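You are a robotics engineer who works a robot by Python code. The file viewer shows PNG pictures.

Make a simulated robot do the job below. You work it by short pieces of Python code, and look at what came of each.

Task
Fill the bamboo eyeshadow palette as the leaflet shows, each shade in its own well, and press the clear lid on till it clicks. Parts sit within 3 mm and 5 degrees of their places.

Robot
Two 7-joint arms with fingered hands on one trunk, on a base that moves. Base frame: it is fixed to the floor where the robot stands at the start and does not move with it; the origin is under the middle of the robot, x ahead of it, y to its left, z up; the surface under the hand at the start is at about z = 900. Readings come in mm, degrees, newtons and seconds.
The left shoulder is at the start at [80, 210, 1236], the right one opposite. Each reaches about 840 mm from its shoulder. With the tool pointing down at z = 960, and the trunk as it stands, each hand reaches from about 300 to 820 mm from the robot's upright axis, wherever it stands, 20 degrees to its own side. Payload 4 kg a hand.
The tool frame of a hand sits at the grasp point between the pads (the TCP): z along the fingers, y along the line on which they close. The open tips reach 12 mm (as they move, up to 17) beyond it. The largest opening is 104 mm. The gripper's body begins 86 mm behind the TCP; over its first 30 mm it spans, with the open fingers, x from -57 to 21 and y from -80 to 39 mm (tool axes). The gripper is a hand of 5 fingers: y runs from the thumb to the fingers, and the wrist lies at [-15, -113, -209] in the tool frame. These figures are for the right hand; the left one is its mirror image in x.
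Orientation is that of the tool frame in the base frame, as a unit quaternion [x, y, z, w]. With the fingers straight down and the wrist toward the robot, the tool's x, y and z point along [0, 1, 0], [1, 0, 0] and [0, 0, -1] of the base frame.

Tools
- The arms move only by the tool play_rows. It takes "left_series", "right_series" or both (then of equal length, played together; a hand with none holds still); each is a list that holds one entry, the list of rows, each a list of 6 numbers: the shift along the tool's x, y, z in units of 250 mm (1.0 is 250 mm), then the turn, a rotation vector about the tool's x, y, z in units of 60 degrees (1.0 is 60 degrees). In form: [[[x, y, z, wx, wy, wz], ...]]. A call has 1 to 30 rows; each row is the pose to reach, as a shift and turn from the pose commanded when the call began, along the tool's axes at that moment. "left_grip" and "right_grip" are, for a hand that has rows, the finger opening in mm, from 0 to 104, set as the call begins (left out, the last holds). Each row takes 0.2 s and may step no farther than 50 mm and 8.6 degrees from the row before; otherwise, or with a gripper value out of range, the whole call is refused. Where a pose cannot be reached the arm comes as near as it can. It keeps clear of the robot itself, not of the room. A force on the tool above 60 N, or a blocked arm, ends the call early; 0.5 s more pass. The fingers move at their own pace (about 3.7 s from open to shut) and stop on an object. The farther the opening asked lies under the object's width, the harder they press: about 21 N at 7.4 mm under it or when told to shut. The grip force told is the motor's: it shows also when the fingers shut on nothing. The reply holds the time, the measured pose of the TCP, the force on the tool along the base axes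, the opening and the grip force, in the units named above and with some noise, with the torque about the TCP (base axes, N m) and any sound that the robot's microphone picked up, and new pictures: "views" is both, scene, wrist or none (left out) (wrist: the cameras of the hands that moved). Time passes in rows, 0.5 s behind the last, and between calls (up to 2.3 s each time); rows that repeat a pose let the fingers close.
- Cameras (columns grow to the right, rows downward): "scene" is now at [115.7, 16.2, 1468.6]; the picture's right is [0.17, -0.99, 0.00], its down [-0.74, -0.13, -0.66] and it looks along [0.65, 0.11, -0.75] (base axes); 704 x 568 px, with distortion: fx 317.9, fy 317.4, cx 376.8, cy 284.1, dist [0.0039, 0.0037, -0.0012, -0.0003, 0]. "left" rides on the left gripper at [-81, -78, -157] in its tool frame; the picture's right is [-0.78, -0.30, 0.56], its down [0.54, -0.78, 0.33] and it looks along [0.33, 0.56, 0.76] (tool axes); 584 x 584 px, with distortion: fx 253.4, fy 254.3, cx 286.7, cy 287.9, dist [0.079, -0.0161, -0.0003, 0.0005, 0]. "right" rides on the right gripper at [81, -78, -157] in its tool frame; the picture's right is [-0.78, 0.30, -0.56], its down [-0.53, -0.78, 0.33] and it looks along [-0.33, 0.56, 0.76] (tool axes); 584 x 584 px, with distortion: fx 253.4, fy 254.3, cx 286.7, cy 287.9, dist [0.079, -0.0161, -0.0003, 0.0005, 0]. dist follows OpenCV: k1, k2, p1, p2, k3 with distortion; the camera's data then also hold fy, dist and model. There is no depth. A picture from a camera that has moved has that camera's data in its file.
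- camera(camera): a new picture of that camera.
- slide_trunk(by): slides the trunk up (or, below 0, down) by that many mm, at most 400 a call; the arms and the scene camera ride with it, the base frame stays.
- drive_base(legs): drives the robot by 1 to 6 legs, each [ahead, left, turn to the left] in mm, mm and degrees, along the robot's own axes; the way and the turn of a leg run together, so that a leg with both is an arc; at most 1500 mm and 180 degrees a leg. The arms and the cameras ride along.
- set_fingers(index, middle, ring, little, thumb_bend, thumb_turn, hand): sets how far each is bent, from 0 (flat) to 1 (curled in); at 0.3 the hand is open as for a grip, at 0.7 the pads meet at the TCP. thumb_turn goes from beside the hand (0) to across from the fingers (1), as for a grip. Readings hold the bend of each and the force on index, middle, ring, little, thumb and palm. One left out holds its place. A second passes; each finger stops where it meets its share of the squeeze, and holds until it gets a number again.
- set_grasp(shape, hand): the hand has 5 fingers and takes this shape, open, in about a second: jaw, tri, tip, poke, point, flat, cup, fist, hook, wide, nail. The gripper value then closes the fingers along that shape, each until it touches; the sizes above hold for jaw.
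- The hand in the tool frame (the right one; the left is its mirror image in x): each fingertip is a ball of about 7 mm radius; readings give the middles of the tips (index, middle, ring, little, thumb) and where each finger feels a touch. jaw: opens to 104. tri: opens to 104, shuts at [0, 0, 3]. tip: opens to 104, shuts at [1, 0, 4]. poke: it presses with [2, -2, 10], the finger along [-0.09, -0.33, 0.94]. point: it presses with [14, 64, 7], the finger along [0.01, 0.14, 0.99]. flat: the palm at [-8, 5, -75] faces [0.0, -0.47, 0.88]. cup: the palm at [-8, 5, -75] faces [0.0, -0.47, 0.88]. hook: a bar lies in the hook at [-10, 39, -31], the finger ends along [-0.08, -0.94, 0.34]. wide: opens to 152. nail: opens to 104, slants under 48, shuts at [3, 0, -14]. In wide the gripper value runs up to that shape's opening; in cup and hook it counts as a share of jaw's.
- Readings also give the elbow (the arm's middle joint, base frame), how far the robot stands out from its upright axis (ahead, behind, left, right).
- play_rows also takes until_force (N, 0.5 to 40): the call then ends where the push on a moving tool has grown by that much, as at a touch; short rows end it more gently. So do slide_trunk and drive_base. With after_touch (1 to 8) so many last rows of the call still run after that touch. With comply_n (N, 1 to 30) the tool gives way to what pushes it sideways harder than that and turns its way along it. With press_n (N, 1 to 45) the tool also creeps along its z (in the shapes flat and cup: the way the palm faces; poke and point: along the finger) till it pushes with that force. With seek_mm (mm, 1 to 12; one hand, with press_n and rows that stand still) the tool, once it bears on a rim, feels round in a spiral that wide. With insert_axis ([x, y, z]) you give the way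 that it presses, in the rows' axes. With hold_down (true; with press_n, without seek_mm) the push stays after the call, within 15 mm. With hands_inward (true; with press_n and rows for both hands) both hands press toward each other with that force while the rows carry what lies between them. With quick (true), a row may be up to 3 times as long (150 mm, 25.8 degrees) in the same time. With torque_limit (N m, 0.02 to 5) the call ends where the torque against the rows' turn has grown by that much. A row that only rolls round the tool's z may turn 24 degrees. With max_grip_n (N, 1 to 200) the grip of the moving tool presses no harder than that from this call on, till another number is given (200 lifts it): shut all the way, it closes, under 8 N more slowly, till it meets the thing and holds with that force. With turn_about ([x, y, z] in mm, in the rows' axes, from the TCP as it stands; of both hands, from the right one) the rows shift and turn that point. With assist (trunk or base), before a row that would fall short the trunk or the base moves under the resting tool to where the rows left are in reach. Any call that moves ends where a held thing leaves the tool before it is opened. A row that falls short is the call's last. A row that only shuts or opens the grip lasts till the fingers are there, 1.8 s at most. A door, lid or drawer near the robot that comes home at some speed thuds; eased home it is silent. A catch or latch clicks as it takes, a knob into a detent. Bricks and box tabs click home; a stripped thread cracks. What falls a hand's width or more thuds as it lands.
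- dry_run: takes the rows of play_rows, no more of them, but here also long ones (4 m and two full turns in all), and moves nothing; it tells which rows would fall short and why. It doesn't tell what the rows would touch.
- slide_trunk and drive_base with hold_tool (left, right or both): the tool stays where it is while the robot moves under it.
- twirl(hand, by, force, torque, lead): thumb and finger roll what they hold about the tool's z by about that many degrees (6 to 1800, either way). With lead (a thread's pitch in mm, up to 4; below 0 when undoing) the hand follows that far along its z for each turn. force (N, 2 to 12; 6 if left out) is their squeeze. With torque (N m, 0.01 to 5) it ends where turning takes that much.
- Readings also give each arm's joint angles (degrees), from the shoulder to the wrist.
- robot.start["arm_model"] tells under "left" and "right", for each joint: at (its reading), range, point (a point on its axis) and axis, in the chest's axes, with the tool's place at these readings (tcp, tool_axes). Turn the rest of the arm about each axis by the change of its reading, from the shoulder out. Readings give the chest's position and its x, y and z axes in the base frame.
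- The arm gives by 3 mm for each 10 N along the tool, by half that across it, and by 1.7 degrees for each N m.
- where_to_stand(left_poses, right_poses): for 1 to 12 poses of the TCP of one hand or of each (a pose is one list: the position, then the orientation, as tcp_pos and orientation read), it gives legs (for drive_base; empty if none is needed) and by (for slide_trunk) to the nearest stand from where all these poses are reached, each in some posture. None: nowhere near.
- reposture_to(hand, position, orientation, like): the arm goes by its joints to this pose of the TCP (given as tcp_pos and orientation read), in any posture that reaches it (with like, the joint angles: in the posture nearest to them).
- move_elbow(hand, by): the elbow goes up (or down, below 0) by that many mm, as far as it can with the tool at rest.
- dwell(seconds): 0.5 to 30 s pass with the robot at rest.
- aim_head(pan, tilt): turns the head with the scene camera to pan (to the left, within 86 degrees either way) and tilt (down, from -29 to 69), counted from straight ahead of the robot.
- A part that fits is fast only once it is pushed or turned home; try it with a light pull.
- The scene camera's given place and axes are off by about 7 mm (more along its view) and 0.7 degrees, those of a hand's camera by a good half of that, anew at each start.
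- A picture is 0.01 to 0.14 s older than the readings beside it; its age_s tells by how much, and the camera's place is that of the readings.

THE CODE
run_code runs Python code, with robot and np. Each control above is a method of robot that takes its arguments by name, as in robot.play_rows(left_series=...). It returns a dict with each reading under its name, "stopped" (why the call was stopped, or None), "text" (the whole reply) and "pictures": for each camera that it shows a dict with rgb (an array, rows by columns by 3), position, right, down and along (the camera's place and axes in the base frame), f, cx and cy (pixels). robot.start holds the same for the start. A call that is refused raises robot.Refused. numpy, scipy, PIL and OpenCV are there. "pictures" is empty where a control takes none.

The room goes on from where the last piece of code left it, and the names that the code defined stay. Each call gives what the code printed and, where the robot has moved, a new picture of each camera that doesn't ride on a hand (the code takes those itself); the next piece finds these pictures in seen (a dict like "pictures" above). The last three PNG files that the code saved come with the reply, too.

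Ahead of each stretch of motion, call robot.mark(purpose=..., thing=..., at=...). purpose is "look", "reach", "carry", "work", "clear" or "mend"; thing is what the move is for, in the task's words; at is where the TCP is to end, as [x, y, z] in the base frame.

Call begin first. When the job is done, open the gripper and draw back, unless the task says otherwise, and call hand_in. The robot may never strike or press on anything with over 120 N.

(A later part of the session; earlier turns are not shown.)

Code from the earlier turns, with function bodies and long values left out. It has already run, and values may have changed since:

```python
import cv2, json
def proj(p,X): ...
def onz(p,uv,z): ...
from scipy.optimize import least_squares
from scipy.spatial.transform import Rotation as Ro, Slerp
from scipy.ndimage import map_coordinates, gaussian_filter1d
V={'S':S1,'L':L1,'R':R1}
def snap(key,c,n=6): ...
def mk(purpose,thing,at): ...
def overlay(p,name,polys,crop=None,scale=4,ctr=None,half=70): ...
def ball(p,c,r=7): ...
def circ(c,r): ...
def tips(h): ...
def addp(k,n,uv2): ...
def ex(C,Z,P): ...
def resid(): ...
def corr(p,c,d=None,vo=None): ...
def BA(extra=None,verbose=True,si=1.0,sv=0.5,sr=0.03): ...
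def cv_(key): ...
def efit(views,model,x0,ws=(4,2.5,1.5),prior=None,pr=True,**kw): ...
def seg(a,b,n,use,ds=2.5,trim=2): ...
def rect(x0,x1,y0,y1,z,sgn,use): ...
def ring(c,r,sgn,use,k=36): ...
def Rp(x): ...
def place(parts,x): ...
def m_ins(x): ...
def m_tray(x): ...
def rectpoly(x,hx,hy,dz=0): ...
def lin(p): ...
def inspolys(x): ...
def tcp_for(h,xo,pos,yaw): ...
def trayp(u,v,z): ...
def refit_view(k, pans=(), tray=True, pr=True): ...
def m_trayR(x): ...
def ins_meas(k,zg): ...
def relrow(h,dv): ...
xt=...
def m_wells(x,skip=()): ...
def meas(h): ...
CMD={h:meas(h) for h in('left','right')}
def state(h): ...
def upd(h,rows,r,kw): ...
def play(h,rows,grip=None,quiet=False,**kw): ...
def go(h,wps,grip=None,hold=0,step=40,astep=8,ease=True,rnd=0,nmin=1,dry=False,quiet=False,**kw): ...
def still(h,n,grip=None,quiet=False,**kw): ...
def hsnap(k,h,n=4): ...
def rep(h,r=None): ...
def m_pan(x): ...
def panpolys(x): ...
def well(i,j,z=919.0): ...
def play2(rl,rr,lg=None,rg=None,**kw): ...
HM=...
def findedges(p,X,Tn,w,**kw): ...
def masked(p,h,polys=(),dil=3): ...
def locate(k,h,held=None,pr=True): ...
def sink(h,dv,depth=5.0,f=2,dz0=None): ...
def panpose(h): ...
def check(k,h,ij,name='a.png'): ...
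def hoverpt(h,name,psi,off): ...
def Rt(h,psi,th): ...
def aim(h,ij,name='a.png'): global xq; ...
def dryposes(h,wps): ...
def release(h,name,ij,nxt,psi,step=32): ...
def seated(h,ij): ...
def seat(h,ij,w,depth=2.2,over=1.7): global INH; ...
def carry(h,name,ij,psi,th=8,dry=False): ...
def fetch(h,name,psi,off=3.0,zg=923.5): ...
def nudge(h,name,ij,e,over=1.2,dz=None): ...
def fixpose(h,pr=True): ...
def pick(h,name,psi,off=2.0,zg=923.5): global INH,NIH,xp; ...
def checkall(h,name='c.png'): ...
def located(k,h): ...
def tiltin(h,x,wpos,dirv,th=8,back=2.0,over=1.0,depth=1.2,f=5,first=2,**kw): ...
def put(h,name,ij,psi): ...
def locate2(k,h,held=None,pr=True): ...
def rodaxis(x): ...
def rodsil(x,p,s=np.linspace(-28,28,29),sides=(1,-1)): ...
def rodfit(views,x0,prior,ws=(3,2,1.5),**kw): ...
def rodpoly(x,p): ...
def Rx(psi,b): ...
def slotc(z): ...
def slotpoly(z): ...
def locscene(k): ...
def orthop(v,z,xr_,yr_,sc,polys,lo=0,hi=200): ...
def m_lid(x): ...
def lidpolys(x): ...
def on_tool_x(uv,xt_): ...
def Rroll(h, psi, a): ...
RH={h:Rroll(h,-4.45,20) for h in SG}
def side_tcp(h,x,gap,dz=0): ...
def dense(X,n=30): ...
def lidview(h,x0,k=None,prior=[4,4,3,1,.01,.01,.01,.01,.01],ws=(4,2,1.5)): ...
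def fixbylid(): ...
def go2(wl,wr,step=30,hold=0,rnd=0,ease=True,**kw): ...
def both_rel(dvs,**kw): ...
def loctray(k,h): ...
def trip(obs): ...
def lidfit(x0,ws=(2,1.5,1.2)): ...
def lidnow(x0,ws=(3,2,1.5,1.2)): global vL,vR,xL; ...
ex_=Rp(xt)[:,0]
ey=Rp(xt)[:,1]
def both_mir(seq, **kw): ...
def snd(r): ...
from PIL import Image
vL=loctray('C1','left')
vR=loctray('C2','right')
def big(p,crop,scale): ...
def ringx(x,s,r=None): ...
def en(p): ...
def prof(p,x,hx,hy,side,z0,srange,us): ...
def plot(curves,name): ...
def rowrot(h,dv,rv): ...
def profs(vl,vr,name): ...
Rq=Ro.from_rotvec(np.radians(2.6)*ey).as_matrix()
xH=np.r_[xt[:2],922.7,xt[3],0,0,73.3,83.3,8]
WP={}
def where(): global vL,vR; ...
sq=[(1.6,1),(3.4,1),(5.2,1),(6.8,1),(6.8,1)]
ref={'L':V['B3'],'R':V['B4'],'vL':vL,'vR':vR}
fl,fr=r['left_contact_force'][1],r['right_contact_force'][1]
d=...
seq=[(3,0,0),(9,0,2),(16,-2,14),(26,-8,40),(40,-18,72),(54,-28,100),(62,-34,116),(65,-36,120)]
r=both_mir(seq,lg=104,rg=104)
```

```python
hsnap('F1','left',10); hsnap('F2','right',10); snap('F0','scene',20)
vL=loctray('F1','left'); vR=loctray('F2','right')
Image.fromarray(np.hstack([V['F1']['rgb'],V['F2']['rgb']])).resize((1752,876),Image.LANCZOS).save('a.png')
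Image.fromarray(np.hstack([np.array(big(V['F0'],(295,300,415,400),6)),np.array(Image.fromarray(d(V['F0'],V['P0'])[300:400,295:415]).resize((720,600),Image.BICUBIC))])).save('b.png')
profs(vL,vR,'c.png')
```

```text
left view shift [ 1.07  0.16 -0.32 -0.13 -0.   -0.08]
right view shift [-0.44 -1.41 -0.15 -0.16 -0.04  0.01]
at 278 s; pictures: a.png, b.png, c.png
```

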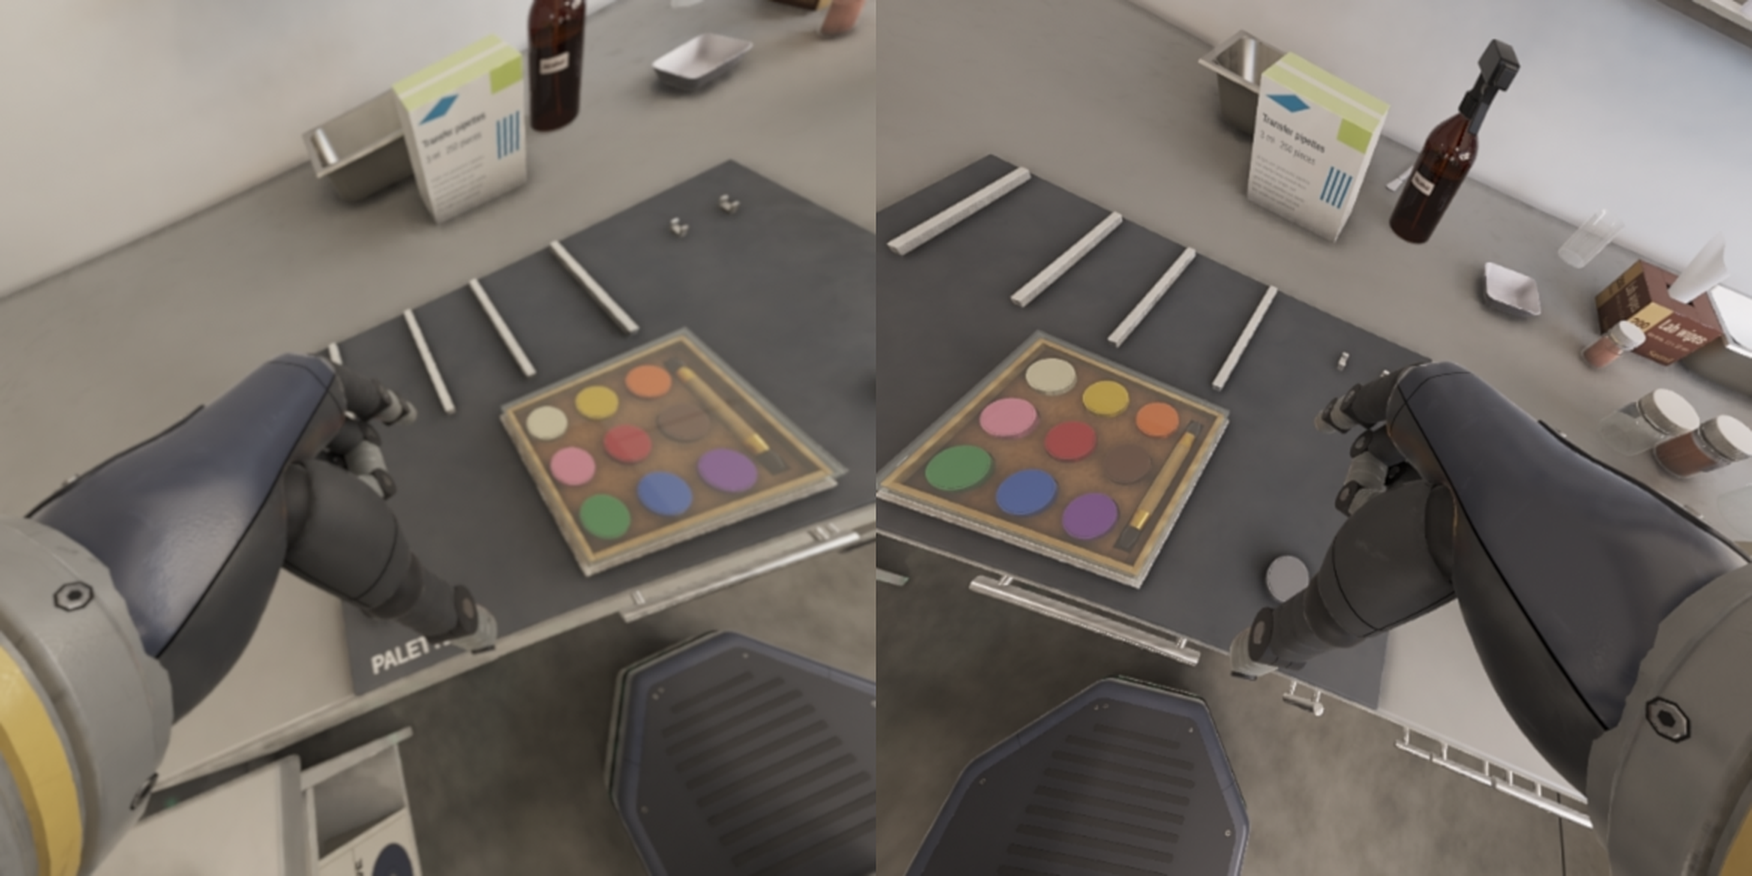

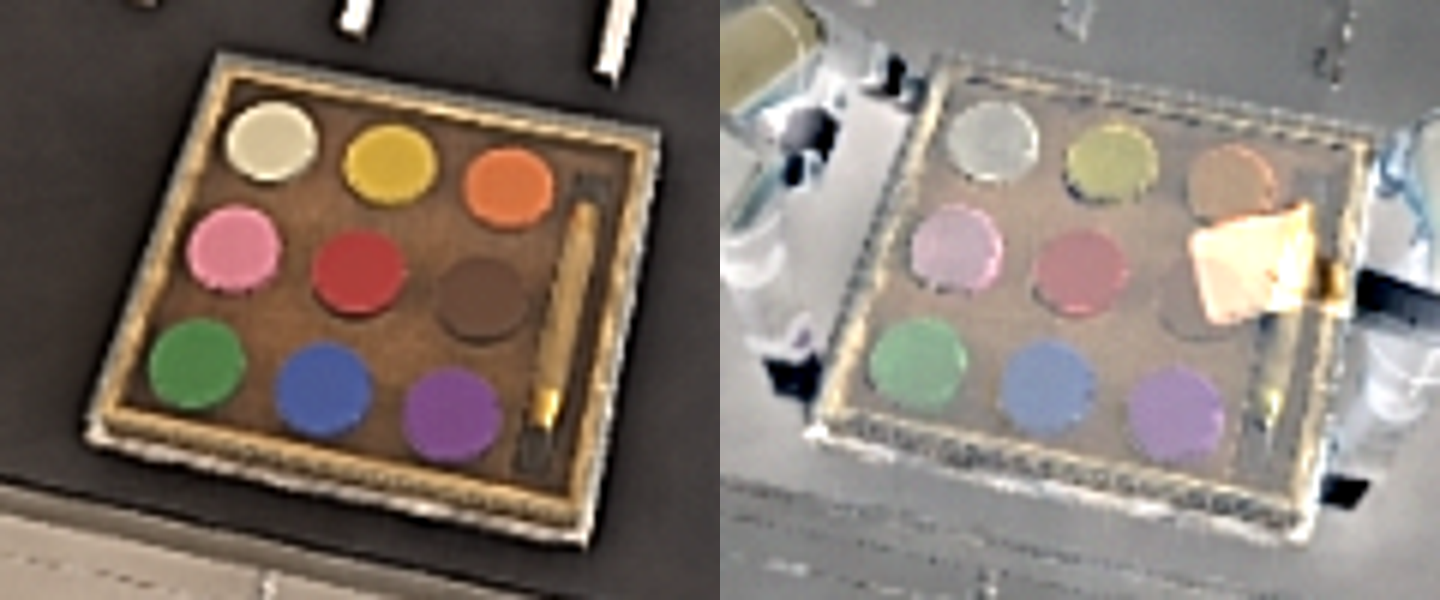

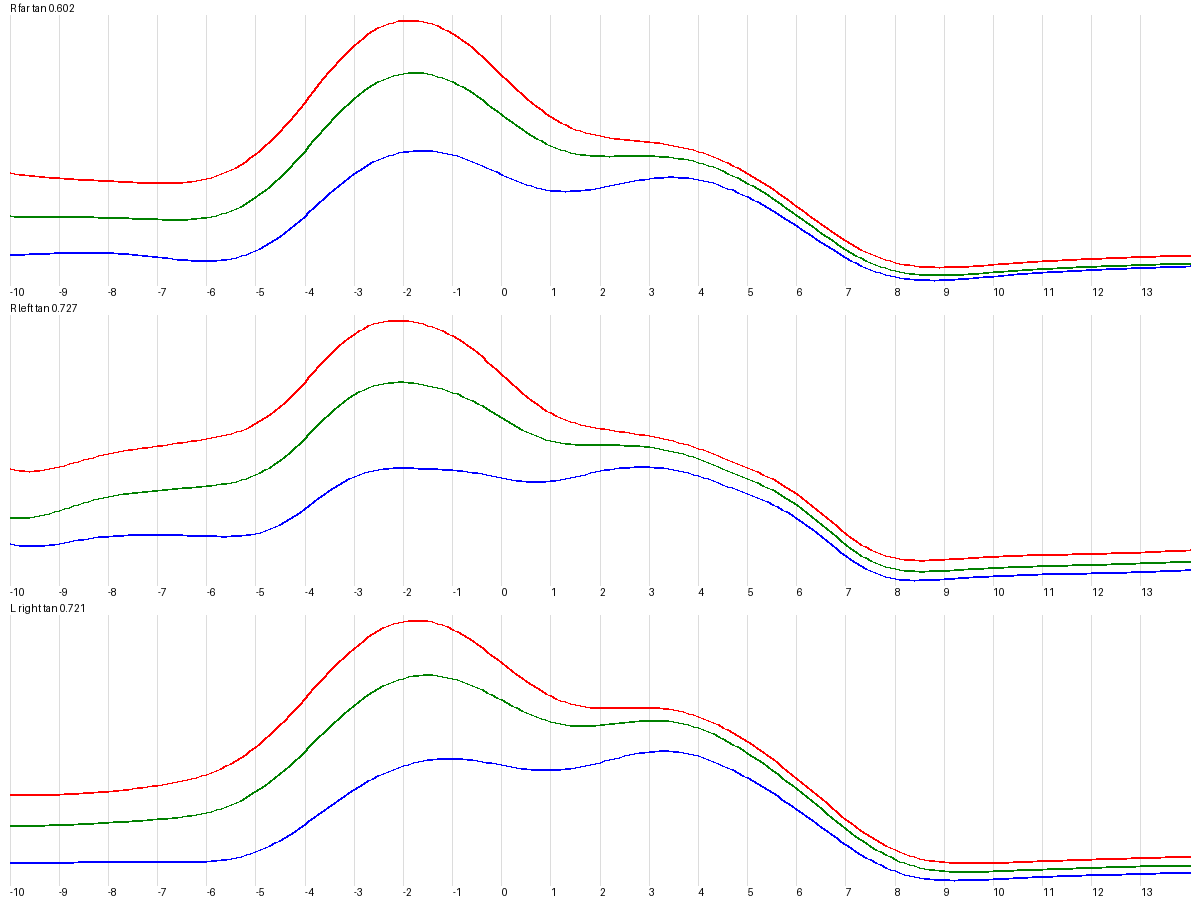

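```python
def gray(p): 
    g=p['rgb'].astype(np.float32).mean(2); g=np.log(g+10); return cv2.GaussianBlur(g,(0,0),1.0)-cv2.GaussianBlur(g,(0,0),5)
def direct(pa,pb,X,x0,dof=6,c=None):
    # rigid motion of points X (seen in pa) that explains pb, with pa's camera
    ga,gb=gray(pa),gray(pb); uv=proj(pa,X); Ia=map_coordinates(ga,[uv[:,1],uv[:,0]],order=1); c=xt[:3]
    def f(x):
        x=np.r_[x,np.zeros(6-len(x))]; Y=(X-c)@Ro.from_rotvec(np.radians(x[3:])).as_matrix().T+c+x[:3]; u=proj(pa,Y)
        return map_coordinates(gb,[u[:,1],u[:,0]],order=1)-Ia
    s=least_squares(f,np.array(x0[:dof],float)+1e-3,loss='soft_l1',f_scale=.02,diff_step=None,x_scale=[1,1,1,.3,.3,.3][:dof]); return s.x
def pts(p,h,kind):
    g=gray(p); m=np.hypot(*np.gradient(g))>0.012
    if h!='scene':
        mk_=np.zeros(g.shape,np.uint8); cv2.fillPoly(mk_,[HM[h].astype(np.int32)],1); m&=cv2.dilate(mk_,np.ones((25,25),np.uint8))==0
    m[:8]=m[-8:]=False; m[:,:8]=m[:,-8:]=False
    vv,uu=np.nonzero(m); uv=np.c_[uu,vv].astype(float)
    if kind=='tray':
        X=onz(p,uv,924.5); L=(X-xt[:3])@Rp(xt); return X[(abs(L[:,0])<63)&(abs(L[:,1])<73)]
    X=onz(p,uv,912.5); L=(X-xt[:3])@Rp(xt)
    ok=(L[:,0]>115)&(L[:,0]<285)&(abs(L[:,1])<270)
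    if h=='left': ok&=~((L[:,1]<-90)&(L[:,0]<190)); ok|=(L[:,1]>130)&(L[:,1]<260)&(L[:,0]>-95)&(L[:,0]<0)
    if h=='right': ok&=~((L[:,1]>90)&(L[:,0]<150)); ok|=(L[:,1]<-120)&(L[:,1]>-260)&(L[:,0]>-95)&(L[:,0]<20)
    return X[ok]
pull={'left':V['B3'],'right':V['B4']}
for h,a in(('left',ref['vL']),('right',ref['vR'])):
    b=pull[h]; Xt=pts(a,h,'tray'); Xs=pts(a,h,'static')
    m1=direct(a,b,Xt,np.zeros(6)); m2=direct(a,b,Xs,m1); print(h,len(Xt),len(Xs),'tray',m1,'static',m2,'rel',m1-m2)
a=cv_('P0')
for k in('P1','F0'):
    Xt=pts(a,'scene','tray'); L=(Xt-xt[:3])@Rp(xt); Xt=Xt[(L[:,1]>-5)&(L[:,1]<70)]; Xs=pts(a,'scene','static'); L=(Xs-xt[:3])@Rp(xt); Xs=Xs[(L[:,1]<150)&(L[:,1]>-100)&(L[:,0]>130)]
    m1=direct(a,V[k],Xt,np.zeros(6),2); m2=direct(a,V[k],Xs,np.zeros(6),2); print(k,m1,m2,m1-m2)
```

```text
left 11655 18399 tray [ 0.52 -1.66 -1.3  -0.22  0.3   0.19] static [-0.12 -1.32 -1.86 -0.26 -0.01  0.11] rel [ 0.64 -0.33  0.57  0.04  0.31  0.08]
right 14370 19783 tray [ 0.43  2.09  0.68  0.39 -0.07  0.01] static [-0.12  2.5   0.37  0.36 -0.28 -0.11] rel [ 0.55 -0.41  0.31  0.03  0.2   0.11]
P1 [ 0.79 -0.16] [0.06 0.08] [ 0.73 -0.24]
F0 [ 0.54 -0.74] [-0.16 -0.15] [ 0.7  -0.59]
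at 278 s; pictures: none, as the robot has not moved
```

Request:
hand_in()

```text
Handed in.
```

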